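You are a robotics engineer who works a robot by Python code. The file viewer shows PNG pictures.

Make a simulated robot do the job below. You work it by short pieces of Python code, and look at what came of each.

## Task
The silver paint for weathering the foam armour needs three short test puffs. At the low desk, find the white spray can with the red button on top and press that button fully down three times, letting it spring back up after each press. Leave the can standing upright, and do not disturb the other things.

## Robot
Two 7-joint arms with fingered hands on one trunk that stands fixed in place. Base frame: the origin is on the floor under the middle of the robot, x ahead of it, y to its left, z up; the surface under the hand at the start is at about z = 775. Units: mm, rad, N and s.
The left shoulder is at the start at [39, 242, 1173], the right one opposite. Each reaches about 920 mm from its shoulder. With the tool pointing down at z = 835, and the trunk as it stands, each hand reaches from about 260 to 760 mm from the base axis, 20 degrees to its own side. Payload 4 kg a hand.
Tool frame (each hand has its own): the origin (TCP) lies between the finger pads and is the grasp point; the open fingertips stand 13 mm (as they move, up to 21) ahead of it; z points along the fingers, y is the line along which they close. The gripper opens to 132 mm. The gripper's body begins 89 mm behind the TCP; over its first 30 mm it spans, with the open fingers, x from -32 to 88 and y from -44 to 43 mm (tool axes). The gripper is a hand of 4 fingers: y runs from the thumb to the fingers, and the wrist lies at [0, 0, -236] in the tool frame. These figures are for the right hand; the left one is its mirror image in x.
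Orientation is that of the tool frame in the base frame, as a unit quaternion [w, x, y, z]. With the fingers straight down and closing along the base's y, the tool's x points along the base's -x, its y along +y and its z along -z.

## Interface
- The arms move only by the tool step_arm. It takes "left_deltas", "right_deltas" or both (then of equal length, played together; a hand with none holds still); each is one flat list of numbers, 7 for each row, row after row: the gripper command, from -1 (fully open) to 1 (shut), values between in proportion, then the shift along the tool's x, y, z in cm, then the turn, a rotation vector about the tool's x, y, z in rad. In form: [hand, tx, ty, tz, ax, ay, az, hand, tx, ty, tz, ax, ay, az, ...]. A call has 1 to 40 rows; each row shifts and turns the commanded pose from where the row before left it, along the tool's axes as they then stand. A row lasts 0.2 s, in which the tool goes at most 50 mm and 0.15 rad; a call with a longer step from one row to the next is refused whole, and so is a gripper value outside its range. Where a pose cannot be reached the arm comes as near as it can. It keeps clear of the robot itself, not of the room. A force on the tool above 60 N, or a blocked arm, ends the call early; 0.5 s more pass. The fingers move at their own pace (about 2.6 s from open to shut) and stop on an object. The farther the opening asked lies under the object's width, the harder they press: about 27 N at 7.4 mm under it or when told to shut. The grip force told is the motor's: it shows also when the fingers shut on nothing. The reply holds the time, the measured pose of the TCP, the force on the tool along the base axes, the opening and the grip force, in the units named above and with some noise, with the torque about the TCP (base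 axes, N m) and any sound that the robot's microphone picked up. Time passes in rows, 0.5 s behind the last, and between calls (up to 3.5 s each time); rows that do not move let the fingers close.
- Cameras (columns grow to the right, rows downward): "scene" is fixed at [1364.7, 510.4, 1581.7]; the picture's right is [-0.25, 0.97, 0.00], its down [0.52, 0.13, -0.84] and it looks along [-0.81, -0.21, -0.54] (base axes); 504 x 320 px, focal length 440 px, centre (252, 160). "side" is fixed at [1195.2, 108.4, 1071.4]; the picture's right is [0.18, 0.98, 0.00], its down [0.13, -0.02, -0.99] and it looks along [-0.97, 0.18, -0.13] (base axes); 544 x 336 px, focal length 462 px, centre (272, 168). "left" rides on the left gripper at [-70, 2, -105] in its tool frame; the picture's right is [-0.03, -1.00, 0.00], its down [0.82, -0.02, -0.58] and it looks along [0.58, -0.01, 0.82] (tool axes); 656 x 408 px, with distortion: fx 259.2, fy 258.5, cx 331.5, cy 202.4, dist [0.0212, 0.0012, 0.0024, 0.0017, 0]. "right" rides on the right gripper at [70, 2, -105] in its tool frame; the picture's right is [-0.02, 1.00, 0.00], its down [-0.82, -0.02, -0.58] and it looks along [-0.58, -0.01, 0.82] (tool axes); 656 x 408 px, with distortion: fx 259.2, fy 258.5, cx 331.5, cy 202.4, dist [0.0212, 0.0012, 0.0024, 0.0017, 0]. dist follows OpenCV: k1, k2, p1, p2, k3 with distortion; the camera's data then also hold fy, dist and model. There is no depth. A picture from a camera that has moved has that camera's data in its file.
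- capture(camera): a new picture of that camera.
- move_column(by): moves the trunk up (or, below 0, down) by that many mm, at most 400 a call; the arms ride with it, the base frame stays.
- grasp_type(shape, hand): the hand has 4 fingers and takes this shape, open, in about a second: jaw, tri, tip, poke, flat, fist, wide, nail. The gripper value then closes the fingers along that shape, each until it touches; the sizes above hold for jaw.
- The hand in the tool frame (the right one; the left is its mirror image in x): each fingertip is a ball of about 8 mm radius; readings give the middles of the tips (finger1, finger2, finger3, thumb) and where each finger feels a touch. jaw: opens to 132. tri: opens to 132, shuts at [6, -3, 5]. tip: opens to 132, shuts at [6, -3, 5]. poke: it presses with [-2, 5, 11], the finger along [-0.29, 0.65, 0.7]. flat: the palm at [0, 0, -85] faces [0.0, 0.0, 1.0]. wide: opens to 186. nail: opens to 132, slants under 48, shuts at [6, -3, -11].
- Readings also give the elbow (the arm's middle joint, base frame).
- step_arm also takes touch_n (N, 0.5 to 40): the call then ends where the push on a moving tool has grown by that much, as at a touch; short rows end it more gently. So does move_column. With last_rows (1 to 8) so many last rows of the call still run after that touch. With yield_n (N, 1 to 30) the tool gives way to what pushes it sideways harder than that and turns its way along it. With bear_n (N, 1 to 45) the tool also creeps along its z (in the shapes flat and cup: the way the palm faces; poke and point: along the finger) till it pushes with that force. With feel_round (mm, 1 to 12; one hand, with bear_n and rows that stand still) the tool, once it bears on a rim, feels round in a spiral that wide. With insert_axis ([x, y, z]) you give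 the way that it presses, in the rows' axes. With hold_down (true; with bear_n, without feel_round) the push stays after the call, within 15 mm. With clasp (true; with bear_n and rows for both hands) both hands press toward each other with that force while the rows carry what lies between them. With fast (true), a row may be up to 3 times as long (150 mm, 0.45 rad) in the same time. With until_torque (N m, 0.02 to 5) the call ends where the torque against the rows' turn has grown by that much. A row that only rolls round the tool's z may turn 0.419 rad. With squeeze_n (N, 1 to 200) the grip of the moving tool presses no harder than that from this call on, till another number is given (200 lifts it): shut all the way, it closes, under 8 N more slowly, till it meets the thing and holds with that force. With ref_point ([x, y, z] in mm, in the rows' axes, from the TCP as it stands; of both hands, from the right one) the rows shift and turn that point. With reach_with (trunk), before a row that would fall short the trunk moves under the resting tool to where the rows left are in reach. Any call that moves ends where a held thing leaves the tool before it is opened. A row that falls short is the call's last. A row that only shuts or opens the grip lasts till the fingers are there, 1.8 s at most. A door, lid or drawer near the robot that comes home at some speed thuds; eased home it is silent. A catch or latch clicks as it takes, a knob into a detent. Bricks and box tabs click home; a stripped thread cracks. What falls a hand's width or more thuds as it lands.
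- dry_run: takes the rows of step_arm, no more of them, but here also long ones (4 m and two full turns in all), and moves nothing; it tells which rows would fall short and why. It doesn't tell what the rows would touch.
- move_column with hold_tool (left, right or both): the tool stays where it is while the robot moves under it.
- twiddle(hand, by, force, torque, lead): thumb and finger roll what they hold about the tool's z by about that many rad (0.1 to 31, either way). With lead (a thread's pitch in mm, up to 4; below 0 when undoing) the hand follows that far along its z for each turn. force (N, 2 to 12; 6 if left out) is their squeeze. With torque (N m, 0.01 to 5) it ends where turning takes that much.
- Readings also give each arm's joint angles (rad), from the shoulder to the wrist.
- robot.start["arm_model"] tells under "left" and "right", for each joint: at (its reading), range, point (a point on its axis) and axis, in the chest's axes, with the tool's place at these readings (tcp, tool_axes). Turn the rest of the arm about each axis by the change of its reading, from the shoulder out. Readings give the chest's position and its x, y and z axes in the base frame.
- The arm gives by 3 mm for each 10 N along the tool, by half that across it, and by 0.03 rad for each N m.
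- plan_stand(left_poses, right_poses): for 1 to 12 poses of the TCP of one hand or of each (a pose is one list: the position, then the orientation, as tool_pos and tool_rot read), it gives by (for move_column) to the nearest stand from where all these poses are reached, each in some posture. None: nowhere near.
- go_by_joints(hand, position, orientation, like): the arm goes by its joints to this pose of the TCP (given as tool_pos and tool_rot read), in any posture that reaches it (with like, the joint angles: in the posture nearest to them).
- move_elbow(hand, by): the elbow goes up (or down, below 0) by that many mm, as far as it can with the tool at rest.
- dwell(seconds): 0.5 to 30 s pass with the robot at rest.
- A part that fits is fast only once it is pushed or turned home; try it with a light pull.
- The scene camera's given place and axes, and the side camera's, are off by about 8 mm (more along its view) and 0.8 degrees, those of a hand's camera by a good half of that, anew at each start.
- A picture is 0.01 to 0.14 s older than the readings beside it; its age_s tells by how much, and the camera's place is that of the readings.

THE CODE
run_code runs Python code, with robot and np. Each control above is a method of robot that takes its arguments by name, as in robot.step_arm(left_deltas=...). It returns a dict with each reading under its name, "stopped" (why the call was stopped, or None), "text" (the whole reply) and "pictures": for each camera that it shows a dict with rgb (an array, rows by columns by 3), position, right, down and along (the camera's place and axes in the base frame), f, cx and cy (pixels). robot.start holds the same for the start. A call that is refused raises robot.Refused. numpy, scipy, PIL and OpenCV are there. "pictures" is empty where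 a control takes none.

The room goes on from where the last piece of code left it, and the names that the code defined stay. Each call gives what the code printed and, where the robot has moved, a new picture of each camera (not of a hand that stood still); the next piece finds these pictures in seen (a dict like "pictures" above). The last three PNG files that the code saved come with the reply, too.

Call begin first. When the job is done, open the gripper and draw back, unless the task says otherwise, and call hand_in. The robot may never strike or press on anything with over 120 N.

Request:
begin()

```text
The code runs in /workdir/runs/start0.
t: 0.0
left_tool_pos: [364.8, 378.9, 1069.6]
left_tool_rot: [0.0, 0.001, 1.0, -0.001]
left_force: [1.0, 0.4, 0.2]
left_wrist_torque: [0.01, 0.0, 0.02]
left_gripper_width: 132.1
left_grip_force: 0.1
left_shape: jaw
left_fingertips: [[-18.0, 73.8, 5.1], [18.1, 74.3, 5.5], [17.6, -73.7, 5.1], [-18.7, -74.7, 4.5]]
left_joint angles: [-0.031, 2.061, 0.265, 2.155, -1.086, 1.417, -0.932]
left_elbow: [84.5, 548.0, 1344.6]
right_tool_pos: [602.0, 9.1, 1071.5]
right_tool_rot: [0.0, -0.001, 1.0, 0.001]
right_force: [0.3, 0.3, 1.0]
right_wrist_torque: [0.0, -0.01, -0.04]
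right_gripper_width: 131.8
right_grip_force: 0.1
right_shape: jaw
right_fingertips: [[17.8, 74.3, 4.6], [-18.4, 74.4, 5.3], [-18.4, -74.0, 5.5], [16.8, -74.0, 4.4]]
right_joint angles: [1.623, -0.023, -1.011, 0.967, 1.208, -2.011, -0.668]
right_elbow: [395.5, -207.3, 1179.8]
trunk travel left (down, up): [-400.0, 355.0]
chest position: [19.6, 0.6, 1172.4]
chest axes: [[0.9971, 0.0, -0.0755], [0.0, 1.0, -0.0001], [0.0755, 0.0001, 0.9971]]
at 0 s; pictures: scene, right, left, side
```

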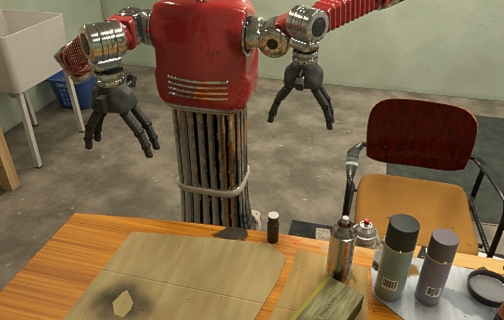

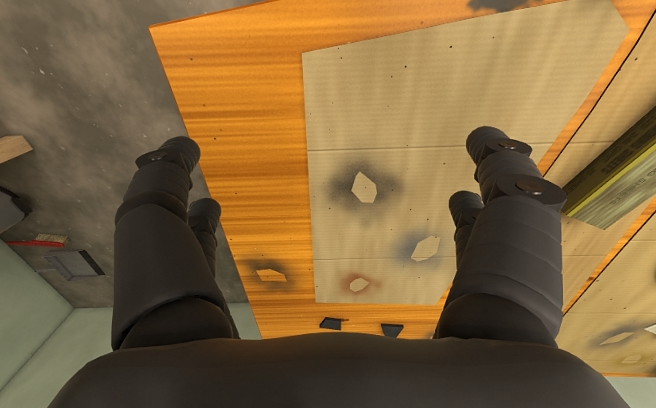

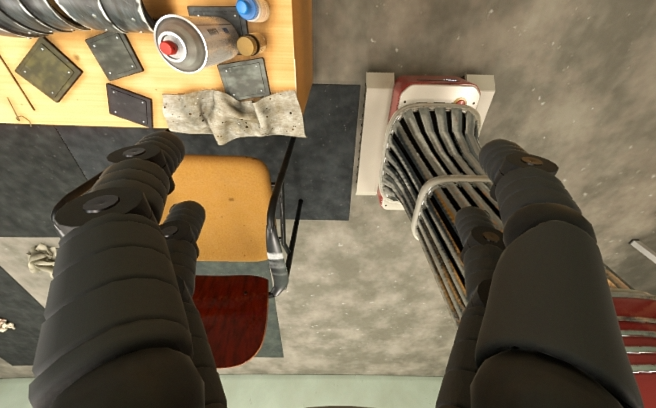

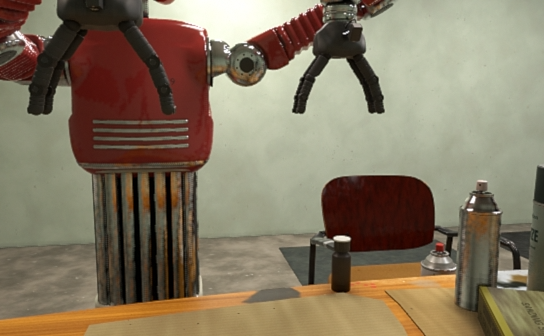

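```python
from PIL import Image
import json
s=robot.start
print(s.keys())
for k,p in s['pictures'].items():
    print(k,{a:(b if a!='rgb' else b.shape) for a,b in p.items()})
def save(p,name,box=None,sc=3):
    im=Image.fromarray(p['rgb'])
    if box: im=im.crop(box)
    im=im.resize((int(im.width*sc),int(im.height*sc)),Image.LANCZOS); im.save(name)
save(s['pictures']['left'],'a.png',(0,0,330,200),4)
save(s['pictures']['scene'],'b.png',(250,100,504,320),4)
save(s['pictures']['side'],'c.png',(300,150,544,336),4)
print(s['arm_model'])
```

```text
dict_keys(['stopped', 'text', 't', 'left_tool_pos', 'left_tool_rot', 'left_force', 'left_wrist_torque', 'left_gripper_width', 'left_grip_force', 'left_shape', 'left_fingertips', 'left_joint angles', 'left_elbow', 'right_tool_pos', 'right_tool_rot', 'right_force', 'right_wrist_torque', 'right_gripper_width', 'right_grip_force', 'right_shape', 'right_fingertips', 'right_joint angles', 'right_elbow', 'trunk travel left (down, up)', 'chest position', 'chest axes', 'pictures', 'arm_model'])
scene {'position': array([1364.7,  510.4, 1581.7]), 'right': array([-0.2484,  0.9687,  0.    ]), 'down': array([ 0.5248,  0.1346, -0.8406]), 'along': array([-0.8142, -0.2088, -0.5417]), 'f': 439.6, 'cx': 252.0, 'cy': 160.0, 'age_s': 0.127, 'rgb': (320, 504, 3)}
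right {'position': array([ 531. ,   10.8, 1174.7]), 'right': array([2.460e-02, 9.997e-01, 2.000e-04]), 'down': array([ 0.8172, -0.0203,  0.5762]), 'along': array([ 0.576 , -0.0141, -0.8174]), 'f': 259.2, 'cx': 331.5, 'cy': 202.4, 'fy': 258.5, 'dist': array([0.0212, 0.0012, 0.0024, 0.0017, 0.    ]), 'model': 'radial', 'age_s': 0.095, 'rgb': (408, 656, 3)}
left {'position': array([ 434. ,  381.2, 1172.1]), 'right': array([ 2.610e-02, -9.997e-01, -3.000e-04]), 'down': array([-0.8159, -0.0214,  0.5778]), 'along': array([-0.5777, -0.0148, -0.8162]), 'f': 259.2, 'cx': 331.5, 'cy': 202.4, 'fy': 258.5, 'dist': array([0.0212, 0.0012, 0.0024, 0.0017, 0.    ]), 'model': 'radial', 'age_s': 0.109, 'rgb': (408, 656, 3)}
side {'position': array([1195.2,  108.4, 1071.4]), 'right': array([0.184 , 0.9829, 0.    ]), 'down': array([ 0.1266, -0.0237, -0.9917]), 'along': array([-0.9747,  0.1825, -0.1288]), 'f': 461.6, 'cx': 272.0, 'cy': 168.0, 'age_s': 0.115, 'rgb': (336, 544, 3)}
{'left': {'at': [-0.03089, 2.06141, 0.26459, 2.15566, -1.08542, 1.41791, -0.93131], 'range': [[-1.15192, 2.96706], [-0.40143, 2.56563], [-2.56563, 2.56563], [0.03491, 2.51327], [-2.86234, 2.86234], [-2.00713, 2.00713], [-3.00197, 3.00197]], 'point': [[18.9, 170.3, 1.5], [18.9, 242.3, 1.5], [20.4, 335.9, 51.4], [53.9, 550.4, 174.2], [154.6, 509.4, 180.1], [332.7, 378.5, 159.7], [336.8, 378.5, 104.9]], 'axis': [[0.0, -1.0, -0.0001], [0.9995, 0.0, -0.0301], [-0.0142, -0.882, -0.471], [0.2357, 0.4548, -0.8588], [-0.8023, 0.5897, 0.0921], [0.595, 0.8025, 0.0451], [-0.0755, 0.0, 0.9971]], 'slides': [False, False, False, False, False, False, False], 'tcp': [350.5, 378.5, -76.0], 'tool_axes': [[-0.9971, -0.0002, -0.0755], [-0.0002, 1.0, 0.0], [0.0755, 0.0, -0.9971]]}, 'right': {'at': [1.62281, -0.02321, -1.00985, 0.96761, 1.20864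, -2.01062, -0.66881], 'range': [[-1.15192, 2.96706], [-0.40143, 2.56563], [-2.56563, 2.56563], [0.03491, 2.51327], [-2.86234, 2.86234], [-2.00713, 2.00713], [-3.00197, 3.00197]], 'point': [[18.9, -170.5, 1.4], [18.9, -242.5, 1.4], [124.8, -240.0, 7.0], [370.4, -208.2, 36.5], [451.7, -148.2, 77.3], [568.7, 9.4, 180.8], [572.8, 9.4, 126.0]], 'axis': [[0.0, -1.0, -0.0001], [0.0528, 0.0001, -0.9986], [0.9983, 0.0231, 0.0528], [-0.0325, -0.5319, 0.8462], [0.5271, 0.7102, 0.4667], [0.7826, -0.6197, 0.0592], [0.0753, -0.0002, -0.9972]], 'slides': [False, False, False, False, False, False, False], 'tcp': [586.5, 9.4, -54.8], 'tool_axes': [[-0.9972, -0.0004, -0.0753], [-0.0004, 1.0, -0.0002], [0.0753, -0.0002, -0.9972]]}}
at 0 s; pictures: a.png, b.png, c.png
```

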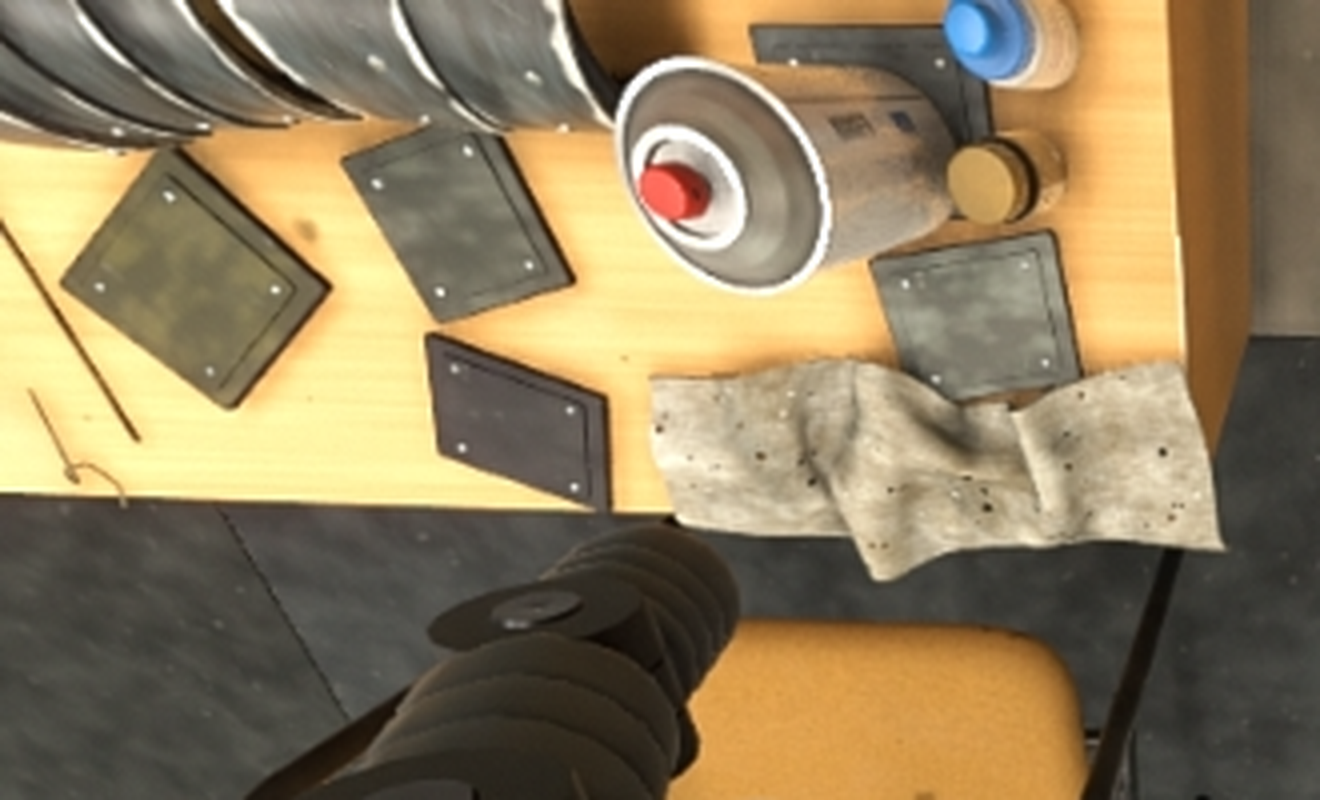

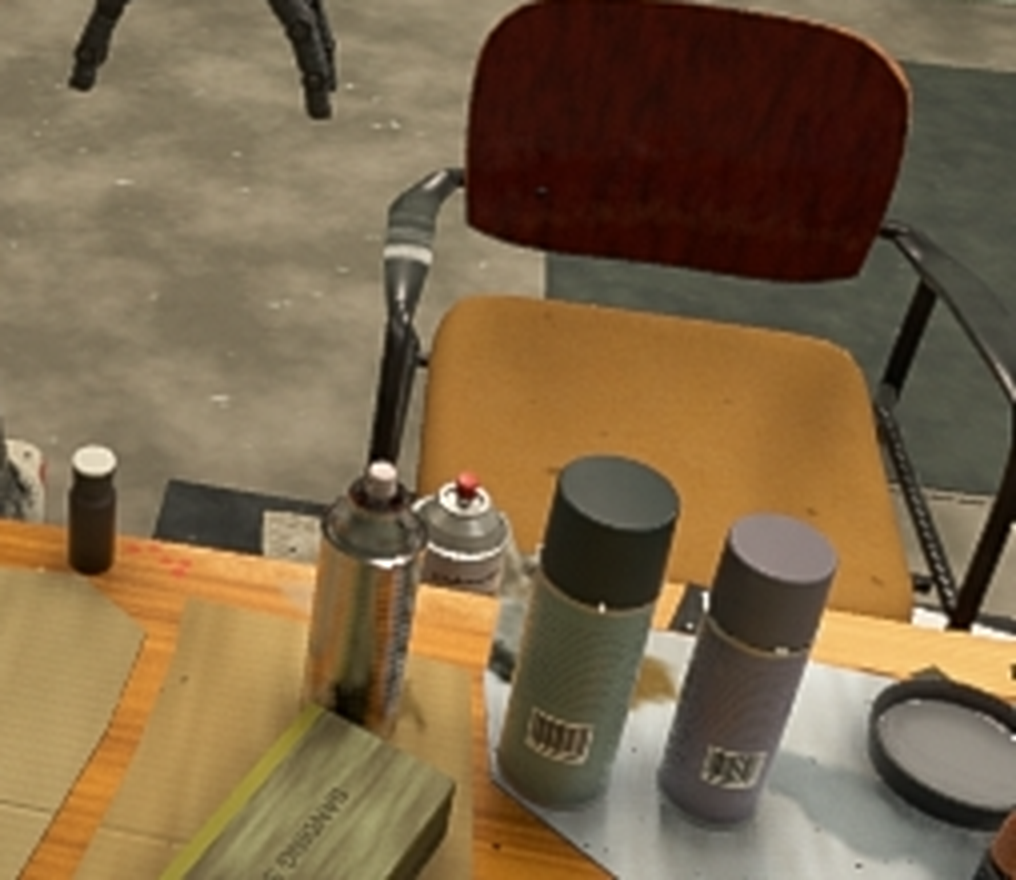

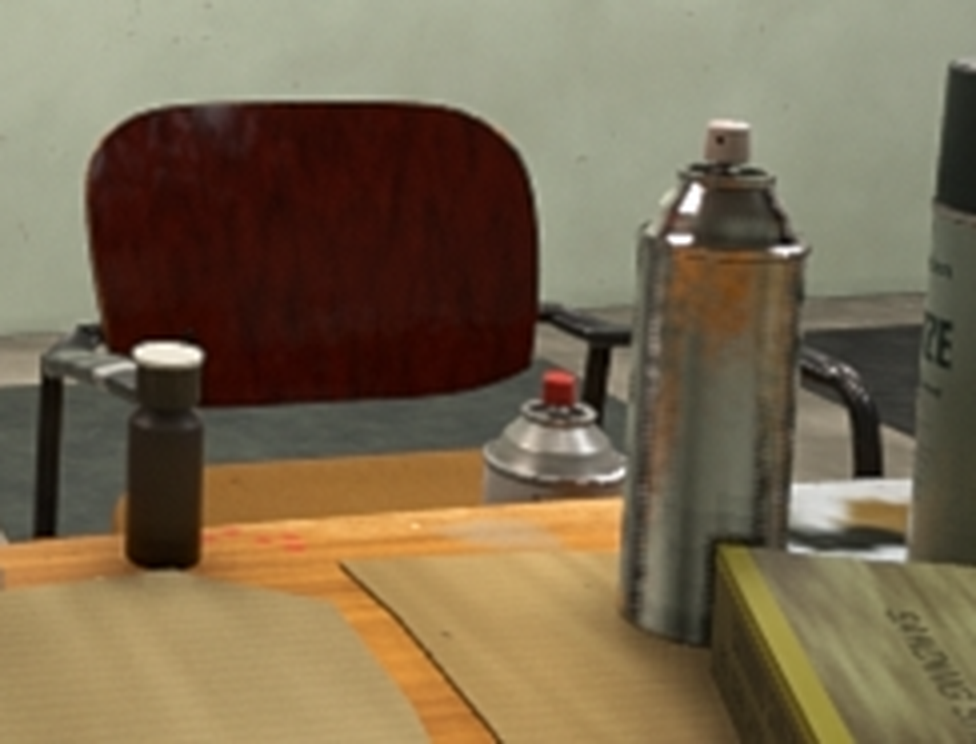

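```python
import cv2
from scipy.spatial.transform import Rotation as Rot
def ray(p,u,v):
    if 'dist' in p:
        K=np.array([[p['f'],0,p['cx']],[0,p['fy'],p['cy']],[0,0,1]])
        x,y=cv2.undistortPoints(np.array([[[u,v]]],float),K,np.array(p['dist']))[0,0]
    else:
        x=(u-p['cx'])/p['f']; y=(v-p['cy'])/p['f']
    d=x*np.array(p['right'])+y*np.array(p['down'])+np.array(p['along'])
    return np.array(p['position'],float),d/np.linalg.norm(d)
def tri(rs):
    A=np.zeros((3,3));b=np.zeros(3)
    for o,d in rs:
        M=np.eye(3)-np.outer(d,d);A+=M;b+=M@o
    X=np.linalg.solve(A,b)
    return X,[round(float(np.linalg.norm((np.eye(3)-np.outer(d,d))@(X-o))),1) for o,d in rs]
def onz(p,u,v,z):
    o,d=ray(p,u,v); return o+d*(z-o[2])/d[2]
def proj(p,X):
    v=np.array(X,float)-p['position']; c=np.array([v@p['right'],v@p['down'],v@p['along']])
    if 'dist' in p:
        K=np.array([[p['f'],0,p['cx']],[0,p['fy'],p['cy']],[0,0,1]])
        return cv2.projectPoints(c[None],np.zeros(3),np.zeros(3),K,np.array(p['dist']))[0][0,0]
    return np.array([p['cx']+p['f']*c[0]/c[2],p['cy']+p['f']*c[1]/c[2]])
P=s['pictures']
print(tri([ray(P['left'],165.5,47),ray(P['scene'],366.5,220),ray(P['side'],439.7,243.5)]))
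print('silver can', tri([ray(P['scene'],345.5,217),ray(P['side'],482,181)]))
print('bottle', tri([ray(P['scene'],273.3,215.3),ray(P['side'],342,238.5)]))
print('bottle base', tri([ray(P['scene'],273,241),ray(P['side'],341,291)]))
print('green top', onz(P['scene'],404.5,223.5,775+200))
for uv in [(76,214),(280,234),(400,246),(480,262)]: print(onz(P['scene'],*uv,775))
```

```text
(array([403.08372616, 583.89151781, 806.36464456]), [4.5, 5.1, 5.9])
silver can (array([609.80127376, 523.91155692, 967.56434208]), [0.6, 0.6])
bottle (array([521.73074011, 348.37663086, 866.1045591 ]), [2.3, 2.3])
bottle base (array([520.33326021, 349.42867468, 778.52497483]), [3.0, 3.0])
green top [610.29652966 644.60929581 975.        ]
[ 551.3392356  -215.17456419  775.        ]
[488.95222167 363.46408437 775.        ]
[456.31288985 674.52097607 775.        ]
[465.45352159 866.09626267 775.        ]
at 0 s; pictures: none, as the robot has not moved
```

```python
last=dict(s)
def R_of(q): return Rot.from_quat([q[1],q[2],q[3],q[0]])
def q_of(R):
    x,y,z,w=R.as_quat(); return [w,x,y,z]
cmd={'left':[np.array(s['left_tool_pos'],float),R_of(s['left_tool_rot'])],'right':[np.array(s['right_tool_pos'],float),R_of(s['right_tool_rot'])]}
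grip={'left':-1,'right':-1}
def rows_to(p0,R0,p1,R1,g,step=25,rs=0.1,n=None):
    p1=np.array(p1,float)
    rv=(R0.inv()*R1).as_rotvec()
    if n is None: n=max(1,int(np.ceil(np.linalg.norm(p1-p0)/step)),int(np.ceil(np.linalg.norm(rv)/rs)))
    rows=[];R=R0
    for i in range(n):
        d=R.inv().apply((p1-p0)/n)/10
        rows+= [g,*d,*(rv/n)]
        R=R*Rot.from_rotvec(rv/n)
    return [float(x) for x in rows]
def brief(r,h='left'):
    print('t',r['t'],'stopped',r['stopped'],'pos',r[h+'_tool_pos'],'rot',r[h+'_tool_rot'],'F',r[h+'_force'],'T',r[h+'_wrist_torque'],'elbow',r[h+'_elbow'])
def move(p1,R1=None,h='left',step=25,rs=0.1,dry=False,**kw):
    global last
    p0=np.array(last[h+'_tool_pos'],float);R0=R_of(last[h+'_tool_rot'])
    if R1 is None: R1=R0
    rows=rows_to(p0,R0,p1,R1,grip[h],step,rs)
    if dry:
        r=robot.dry_run(**{h+'_deltas':rows}); print(r['text']); return r
    r=robot.step_arm(**{h+'_deltas':rows},**kw); last=r; brief(r,h); return r
Rdown=R_of([0,0,1,0])
move([400,584,1060],Rdown,dry=True)
print(robot.plan_stand(left_poses=[[403,584,800,0,0,1,0],[403,584,900,0,0,1,0],[400,584,1060,0,0,1,0]])['text'])
```

```text
every row is in reach
left fingertips at the last pose, as now bent (base frame): [[417.0, 658.0, 1056.0], [381.0, 658.0, 1056.0], [381.0, 510.0, 1056.0], [417.0, 510.0, 1056.0]]
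by: 0.0
at 0 s; pictures: scene, side
```

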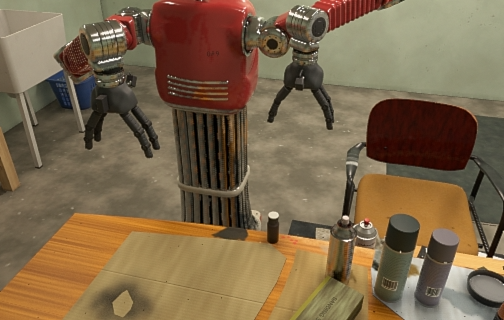

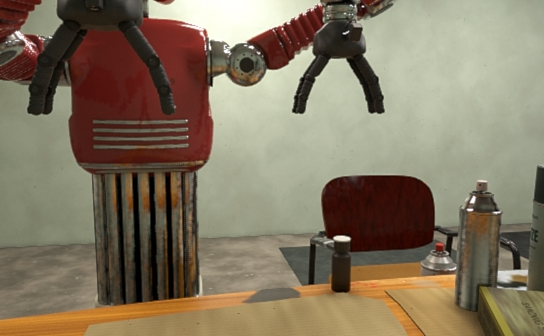

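```python
r=move([440,584,1060],Rdown)
```

```text
t 2.9 stopped None pos [439.1, 582.4, 1057.7] rot [0.0, 0.001, 1.0, -0.001] F [-0.5, 0.3, 0.6] T [0.02, 0.0, 0.0] elbow [110.6, 562.7, 1305.5]
at 3 s; pictures: scene, left, side
```

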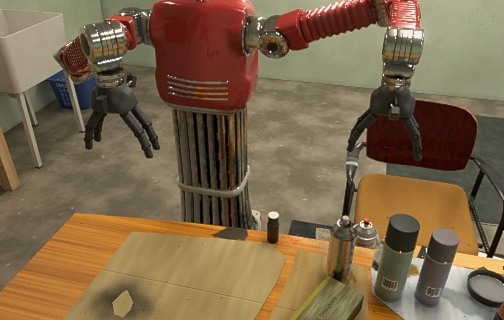

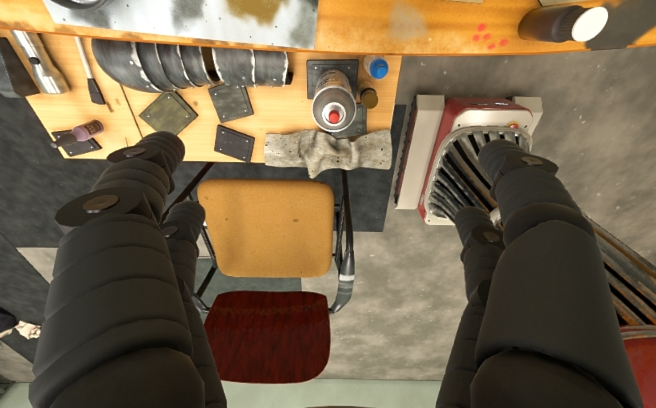

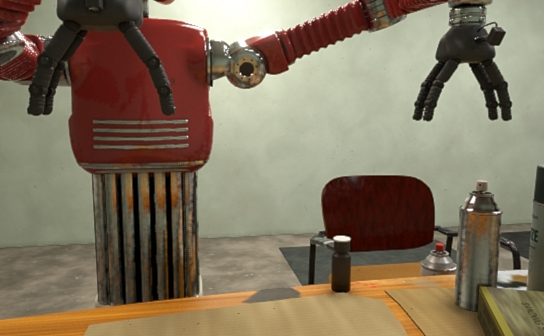

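```python
P1=dict(seen)
save(P1['left'],'a.png',(250,20,430,180),6)
print({a:b for a,b in P1['left'].items() if a!='rgb'})
def redblob(p,near=None,rad=40):
    im=p['rgb'].astype(float)
    m=((im[...,0]>110)&(im[...,0]>1.9*im[...,1])&(im[...,0]>1.9*im[...,2])).astype(np.uint8)
    n,l,st,c=cv2.connectedComponentsWithStats(m)
    out=[]
    for i in range(1,n):
        if near is None or np.linalg.norm(c[i]-near)<rad: out.append((st[i].tolist(),c[i].round(2).tolist()))
    return out
print(redblob(P1['left'],[334,117]),redblob(P['left'],[166,47]))
print(tri([ray(P['left'],165.5,47),ray(P1['left'],334,118)]))
```

```text
{'position': array([ 507.2,  584. , 1163.1]), 'right': array([ 2.520e-02, -9.997e-01,  9.000e-04]), 'down': array([-0.8157, -0.02  ,  0.5781]), 'along': array([-0.5778, -0.0153, -0.816 ]), 'f': 259.2, 'cx': 331.5, 'cy': 202.4, 'fy': 258.5, 'dist': array([0.0212, 0.0012, 0.0024, 0.0017, 0.    ]), 'model': 'radial', 'age_s': 0.12}
[([329, 111, 10, 12, 100], [333.67, 116.44])] [([160, 41, 17, 14, 175], [167.9, 47.41])]
(array([399.6805128 , 577.31907744, 812.92081887]), [1.0, 1.0])
at 3 s; pictures: a.png
```

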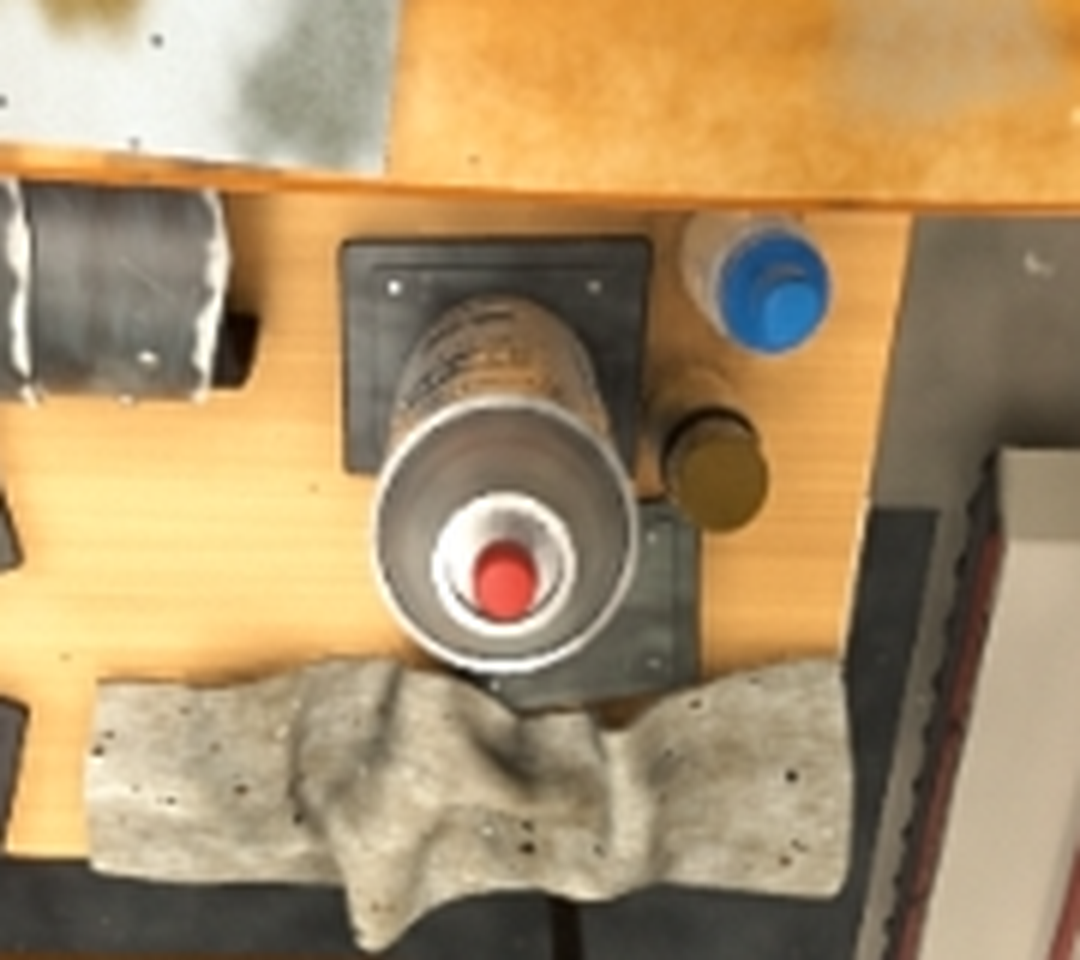

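```python
r=robot.grasp_type(shape='poke',hand='left'); last=r; print(r['text'])
```

```text
t: 4.5
left_tool_pos: [439.0, 582.2, 1057.9]
left_tool_rot: [-0.001, 0.001, 1.0, -0.001]
left_force: [-0.6, 0.0, 0.6]
left_wrist_torque: [0.03, 0.0, 0.0]
left_gripper_width: 0.1
left_grip_force: 0.1
left_shape: poke
left_fingertips: [[-17.6, 9.2, -29.8], [18.0, 10.2, -31.8], [17.3, -10.4, -32.4], [-0.6, 1.7, 5.1]]
left_joint angles: [-0.215, 1.984, 0.215, 1.506, -1.169, 1.504, -1.543]
left_elbow: [111.7, 563.4, 1305.1]
right_tool_pos: [601.8, 9.9, 1071.3]
right_tool_rot: [0.0, -0.001, 1.0, 0.001]
right_force: [-0.1, -0.1, 0.3]
right_wrist_torque: [-0.04, 0.02, 0.03]
right_gripper_width: 131.8
right_grip_force: 0.0
right_shape: jaw
right_fingertips: [[17.8, 74.3, 4.6], [-18.4, 74.4, 5.3], [-18.4, -74.0, 5.5], [16.8, -74.0, 4.4]]
right_joint angles: [1.621, -0.023, -1.011, 0.969, 1.21, -2.011, -0.668]
right_elbow: [395.5, -207.3, 1179.8]
trunk travel left (down, up): [-400.0, 355.0]
chest position: [19.7, 0.6, 1172.4]
chest axes: [[0.9971, 0.0, -0.0755], [0.0, 1.0, -0.0001], [0.0755, 0.0001, 0.9971]]
at 4 s; pictures: scene, left, side
```

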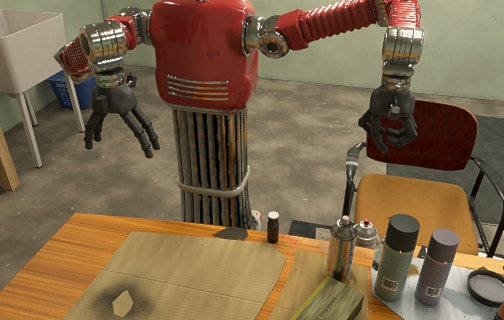

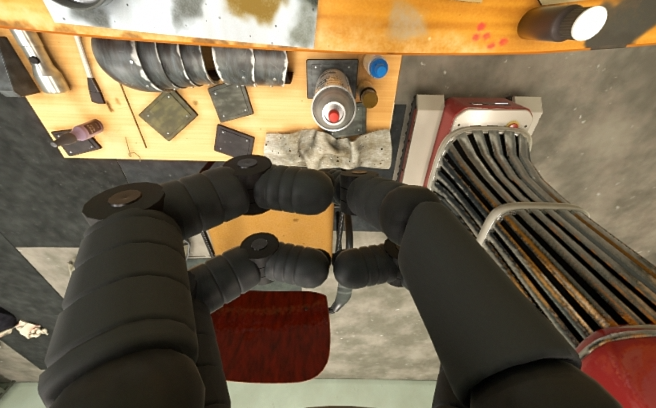

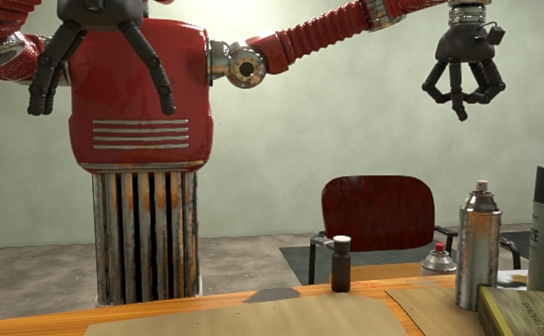

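```python
views=[]
def snap(tag=''):
    r=robot.capture(camera='left'); p=r['pictures']['left']
    views.append(dict(p=p,pos=np.array(r['left_tool_pos']) if 'left_tool_pos' in r else np.array(last['left_tool_pos']),rot=r.get('left_tool_rot',last['left_tool_rot'])))
    return p
r=move([420,578,920],Rdown,step=20)
robot.dwell(seconds=0.5)
p=snap()
print(robot.capture(camera='left').keys())
uv=proj(p,[400,578,811]);print(uv,redblob(p,uv))
save(p,'a.png',(int(uv[0])-80,int(uv[1])-70,int(uv[0])+80,int(uv[1])+70),6)
```

```text
t 6.5 stopped None pos [419.3, 580.0, 921.8] rot [0.003, 0.0, 1.0, 0.001] F [-0.5, 0.1, -0.2] T [-0.02, -0.01, -0.03] elbow [103.0, 583.0, 1248.0]
dict_keys(['stopped', 'text', 'taken', 'pictures'])
[334.0284735  143.55039712] [([325, 132, 16, 19, 248], [332.6, 141.11])]
at 7 s; pictures: scene, left, side, a.png
```

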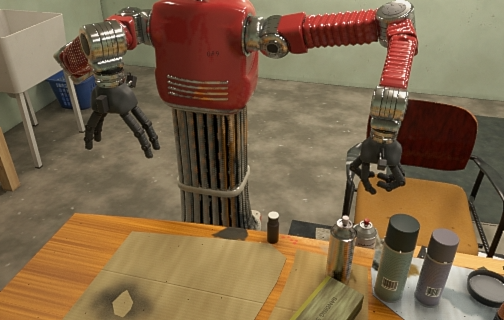

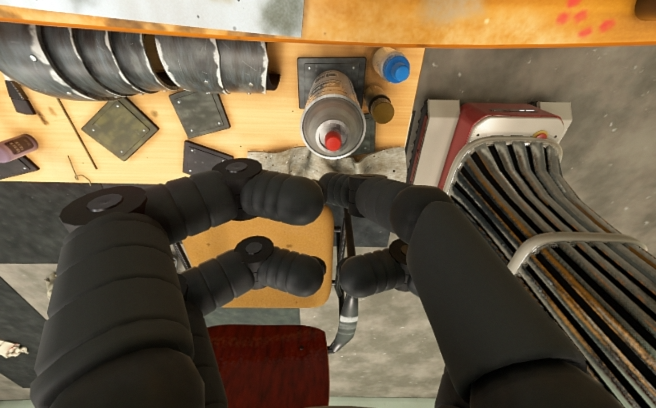

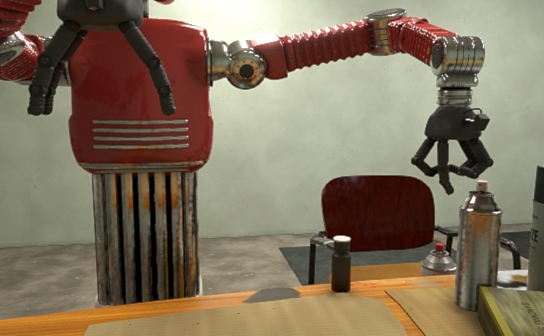

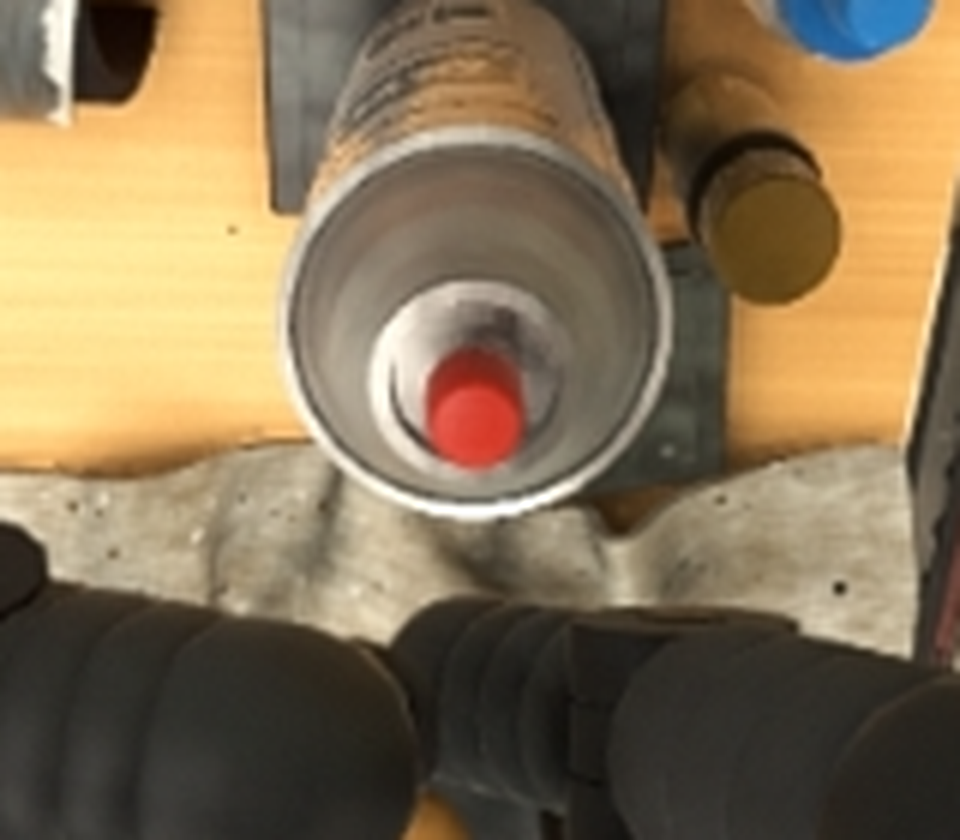

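```python
print(last['text'])
def Ryaw(a): return Rot.from_euler('z',a,degrees=True)*Rdown
for a in (-70,-45,45,70):
    Ry=Rot.from_euler('z',a,degrees=True)
    print(a); move(np.array([401,579,900])+Ry.apply([25,0,0]),Ryaw(a),dry=True)
```

```text
t: 6.5
left_tool_pos: [419.3, 580.0, 921.8]
left_tool_rot: [0.003, 0.0, 1.0, 0.001]
left_force: [-0.5, 0.1, -0.2]
left_wrist_torque: [-0.02, -0.01, -0.03]
left_gripper_width: 0.1
left_grip_force: 0.1
left_shape: poke
left_fingertips: [[-18.1, 11.4, -32.5], [18.4, 11.3, -32.9], [18.0, -11.5, -32.9], [0.1, -0.3, 5.7]]
left_joint angles: [-0.302, 1.834, 0.098, 1.651, -1.342, 1.264, -1.463]
left_elbow: [103.0, 583.0, 1248.0]
right_tool_pos: [601.6, 9.9, 1071.5]
right_tool_rot: [0.0, -0.001, 1.0, 0.001]
right_force: [-0.3, -0.5, -0.3]
right_wrist_torque: [0.0, -0.02, -0.01]
right_gripper_width: 131.8
right_grip_force: 0.0
right_shape: jaw
right_fingertips: [[17.8, 74.3, 4.6], [-18.4, 74.4, 5.3], [-18.4, -74.0, 5.5], [16.8, -74.0, 4.4]]
right_joint angles: [1.621, -0.023, -1.011, 0.969, 1.21, -2.011, -0.668]
right_elbow: [395.5, -207.3, 1179.8]
left joints allow a turn about the tool's z of: [1.571, -5.061]
trunk travel left (down, up): [-400.0, 355.0]
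chest position: [19.5, 0.6, 1172.4]
chest axes: [[0.9972, 0.0, -0.0753], [0.0, 1.0, -0.0001], [0.0753, 0.0001, 0.9972]]
-70
every row is in reach
left fingertips at the last pose, as now bent (base frame): [[427.0, 542.0, 934.0], [415.0, 576.0, 934.0], [394.0, 568.0, 934.0], [410.0, 556.0, 896.0]]
-45
every row is in reach
left fingertips at the last pose, as now bent (base frame): [[440.0, 556.0, 934.0], [414.0, 582.0, 935.0], [399.0, 566.0, 935.0], [419.0, 561.0, 897.0]]
45
every row is in reach
left fingertips at the last pose, as now bent (base frame): [[424.0, 617.0, 935.0], [399.0, 592.0, 935.0], [414.0, 576.0, 935.0], [419.0, 597.0, 897.0]]
70
every row is in reach
left fingertips at the last pose, as now bent (base frame): [[406.0, 623.0, 934.0], [394.0, 589.0, 934.0], [415.0, 582.0, 934.0], [410.0, 602.0, 896.0]]
at 7 s; pictures: scene, side
```

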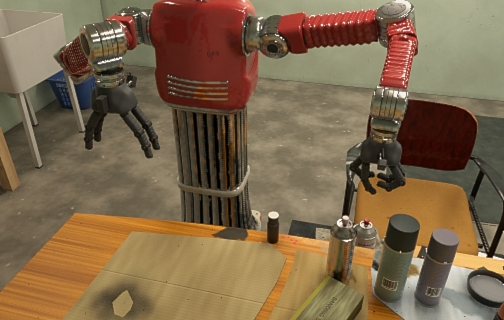

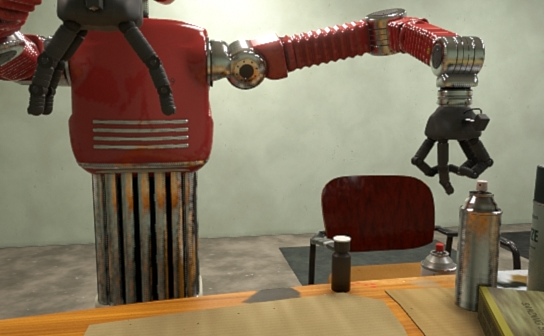

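```python
B=np.array([401,579,811.])
def view(a,z,off=25):
    global last
    Ry=Rot.from_euler('z',a,degrees=True)
    move(np.array([B[0],B[1],z])+Ry.apply([off,0,0]),Ryaw(a),step=20,rs=0.12)
    last=robot.dwell(seconds=0.7)
    p=snap(); uv=proj(p,B); print(a,z,uv,redblob(p,uv))
    return p
view(-70,890,30); view(0,880,30); view(70,890,30); view(0,860,25)
def montage(items,name,half=30,sc=8,cols=3):
    ims=[]
    for p in items:
        uv=proj(p,B).round().astype(int)
        im=Image.fromarray(p['rgb']).crop((uv[0]-half,uv[1]-half,uv[0]+half,uv[1]+half)).resize((2*half*sc,2*half*sc),Image.BICUBIC)
        ims.append(im); print('origin',uv-half)
    W=2*half*sc; rows=(len(ims)+cols-1)//cols
    M=Image.new('RGB',(W*cols,W*rows))
    for i,im in enumerate(ims): M.paste(im,((i%cols)*W,(i//cols)*W))
    M.save(name)
montage([v['p'] for v in views],'a.png')
```

```text
t 10.3 stopped None pos [411.3, 551.7, 891.0] rot [-0.003, 0.571, 0.821, 0.001] F [-0.1, 0.3, -0.4] T [-0.04, -0.01, -0.01] elbow [100.4, 584.1, 1236.1]
-70 890 [329.49868047 170.33184981] [([325, 155, 18, 18, 239], [333.84, 164.6])]
t 13.8 stopped None pos [431.4, 578.5, 880.6] rot [-0.001, -0.001, 1.0, 0.0] F [0.1, -0.7, -0.3] T [-0.04, 0.0, 0.01] elbow [132.9, 573.4, 1253.8]
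0 880 [329.50680416 178.77013436] [([322, 164, 17, 12, 118], [328.67, 169.22])]
t 17.1 stopped None pos [411.8, 607.0, 889.5] rot [-0.002, -0.574, 0.819, -0.002] F [0.0, 0.5, -0.5] T [0.02, 0.01, -0.02] elbow [114.2, 577.8, 1264.7]
70 890 [331.39260138 169.72188157] [([318, 154, 18, 21, 303], [326.52, 163.79]), ([324, 204, 13, 9, 33], [328.67, 206.97])]
t 20.4 stopped None pos [425.6, 581.5, 858.8] rot [0.001, 0.001, 1.0, 0.001] F [0.0, -0.2, -0.3] T [0.0, -0.03, 0.01] elbow [133.0, 579.7, 1247.3]
0 860 [332.61572099 185.74241229] []
origin [303 112]
origin [299 140]
origin [300 149]
origin [301 140]
origin [303 156]
at 21 s; pictures: scene, left, side, a.png
```

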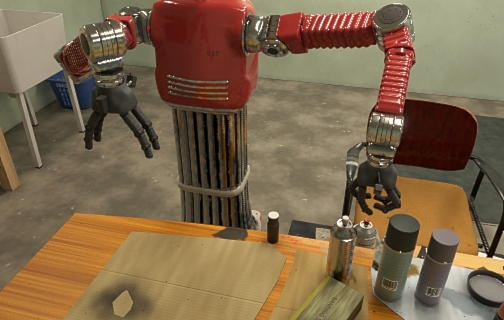

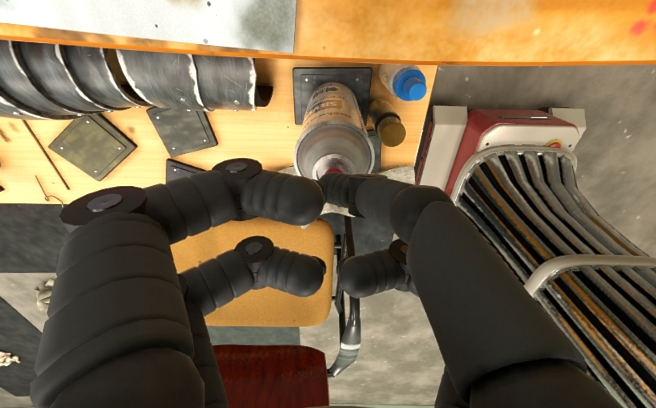

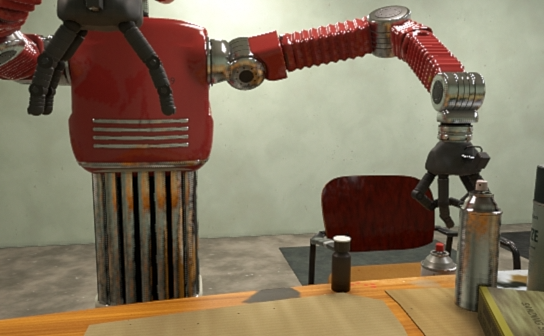

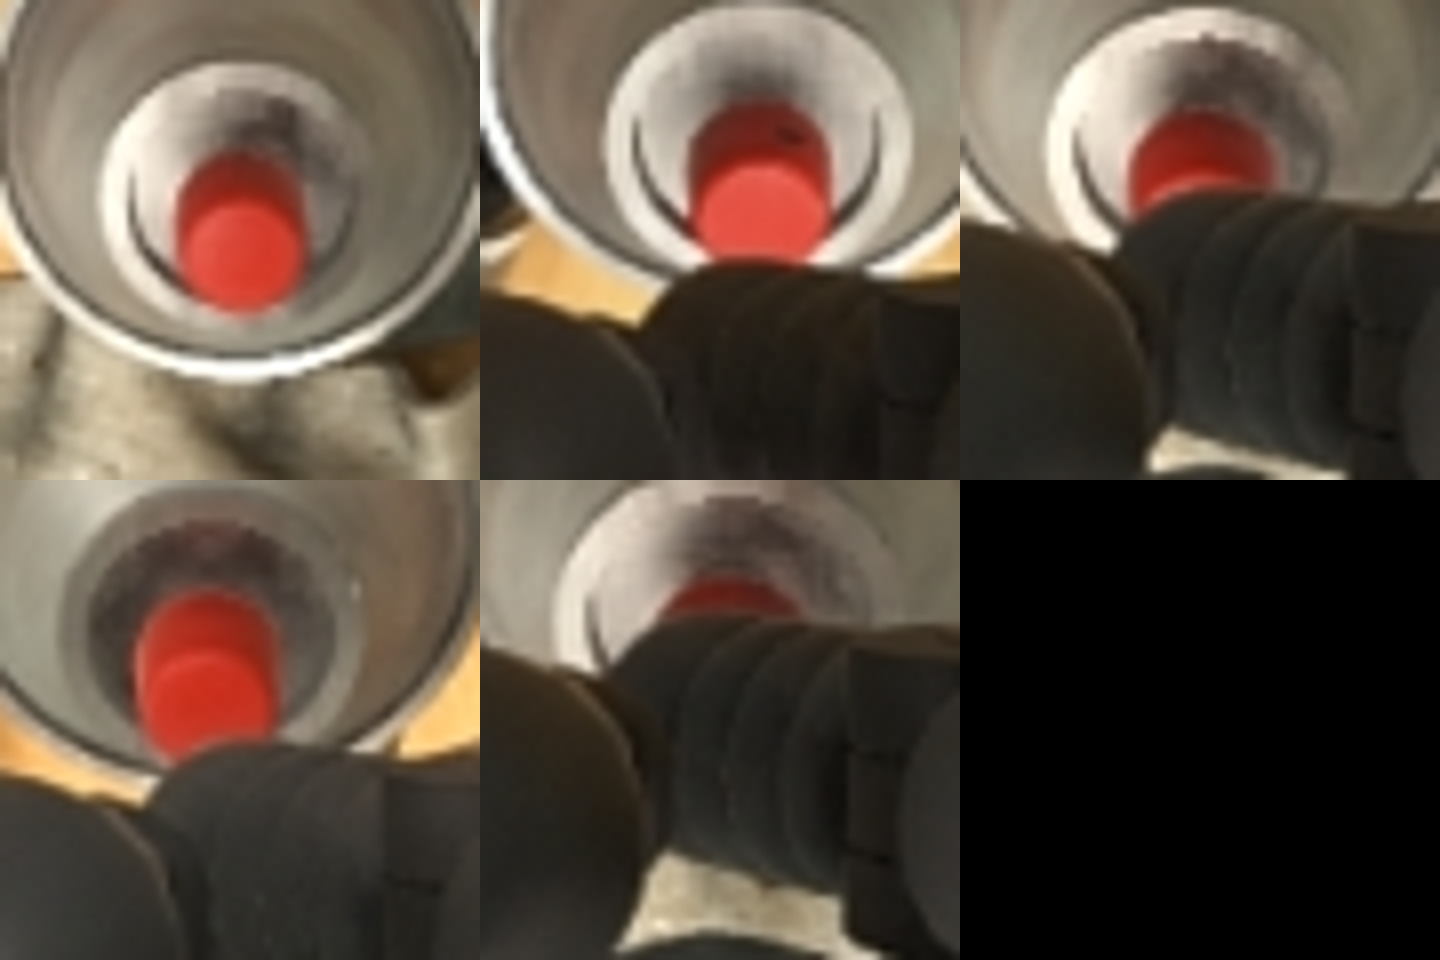

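```python
n0=len(views)
view(0,870,-3); view(-75,870,-3); view(0,870,-3); view(90,870,-3)
move([B[0]+3,B[1],870],Ryaw(175),dry=True)
```

```text
t 21.9 stopped None pos [396.9, 576.6, 869.8] rot [0.002, 0.0, 1.0, 0.002] F [-0.7, 0.9, 0.1] T [-0.02, 0.01, -0.01] elbow [91.3, 588.4, 1232.5]
0 870 [329.29532115 140.69225649] [([320, 125, 21, 26, 429], [329.74, 137.86])]
t 25.3 stopped None pos [401.9, 581.0, 871.6] rot [0.001, 0.608, 0.794, -0.002] F [-0.2, -0.5, -1.0] T [0.02, -0.01, 0.01] elbow [91.5, 592.1, 1218.2]
-75 870 [333.20261117 141.51268111] [([327, 121, 22, 26, 438], [337.22, 133.71])]
t 28.5 stopped None pos [398.8, 577.9, 868.9] rot [0.0, 0.001, 1.0, 0.0] F [-0.2, 0.3, -0.7] T [-0.01, 0.0, -0.02] elbow [94.5, 587.7, 1227.2]
0 870 [329.90170709 143.5521588 ] [([321, 128, 21, 26, 448], [330.77, 140.5])]
t 32.4 stopped None pos [400.3, 576.6, 871.6] rot [-0.001, 0.71, -0.704, -0.001] F [-0.3, 1.2, 1.2] T [0.01, -0.05, 0.0] elbow [105.9, 582.1, 1257.1]
90 870 [334.83571472 141.8594674 ] [([317, 122, 23, 27, 482], [328.07, 135.26])]
every row is in reach
left fingertips at the last pose, as now bent (base frame): [[385.0, 569.0, 901.0], [421.0, 565.0, 901.0], [423.0, 587.0, 901.0], [404.0, 578.0, 863.0]]
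at 33 s; pictures: scene, left, side
```

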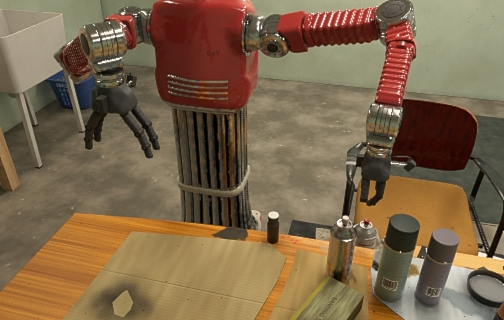

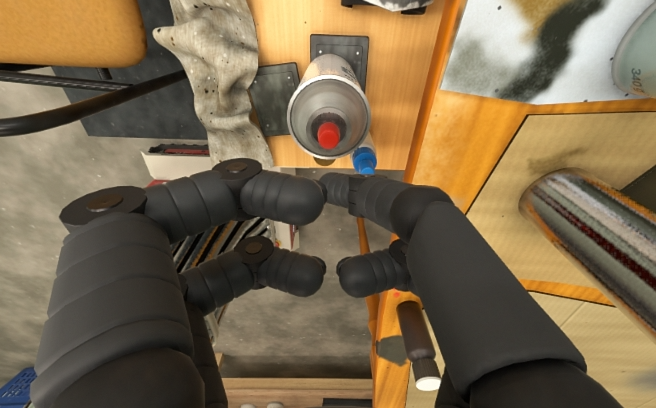

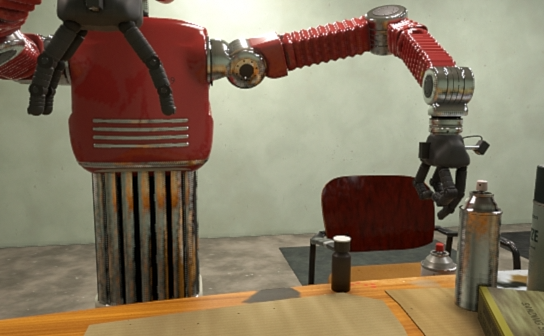

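```python
view(175,870,-3)
montage([v['p'] for v in views[n0:]],'a.png')
```

```text
t 36.0 stopped None pos [404.9, 576.7, 868.6] rot [-0.003, 0.999, -0.043, 0.0] F [-1.1, 0.3, 0.3] T [-0.01, -0.02, 0.02] elbow [133.8, 566.5, 1292.9]
175 870 [334.92264293 144.44127263] [([320, 117, 23, 28, 501], [330.54, 130.73])]
origin [299 111]
origin [303 112]
origin [300 114]
origin [305 112]
origin [305 114]
at 37 s; pictures: scene, left, side, a.png
```

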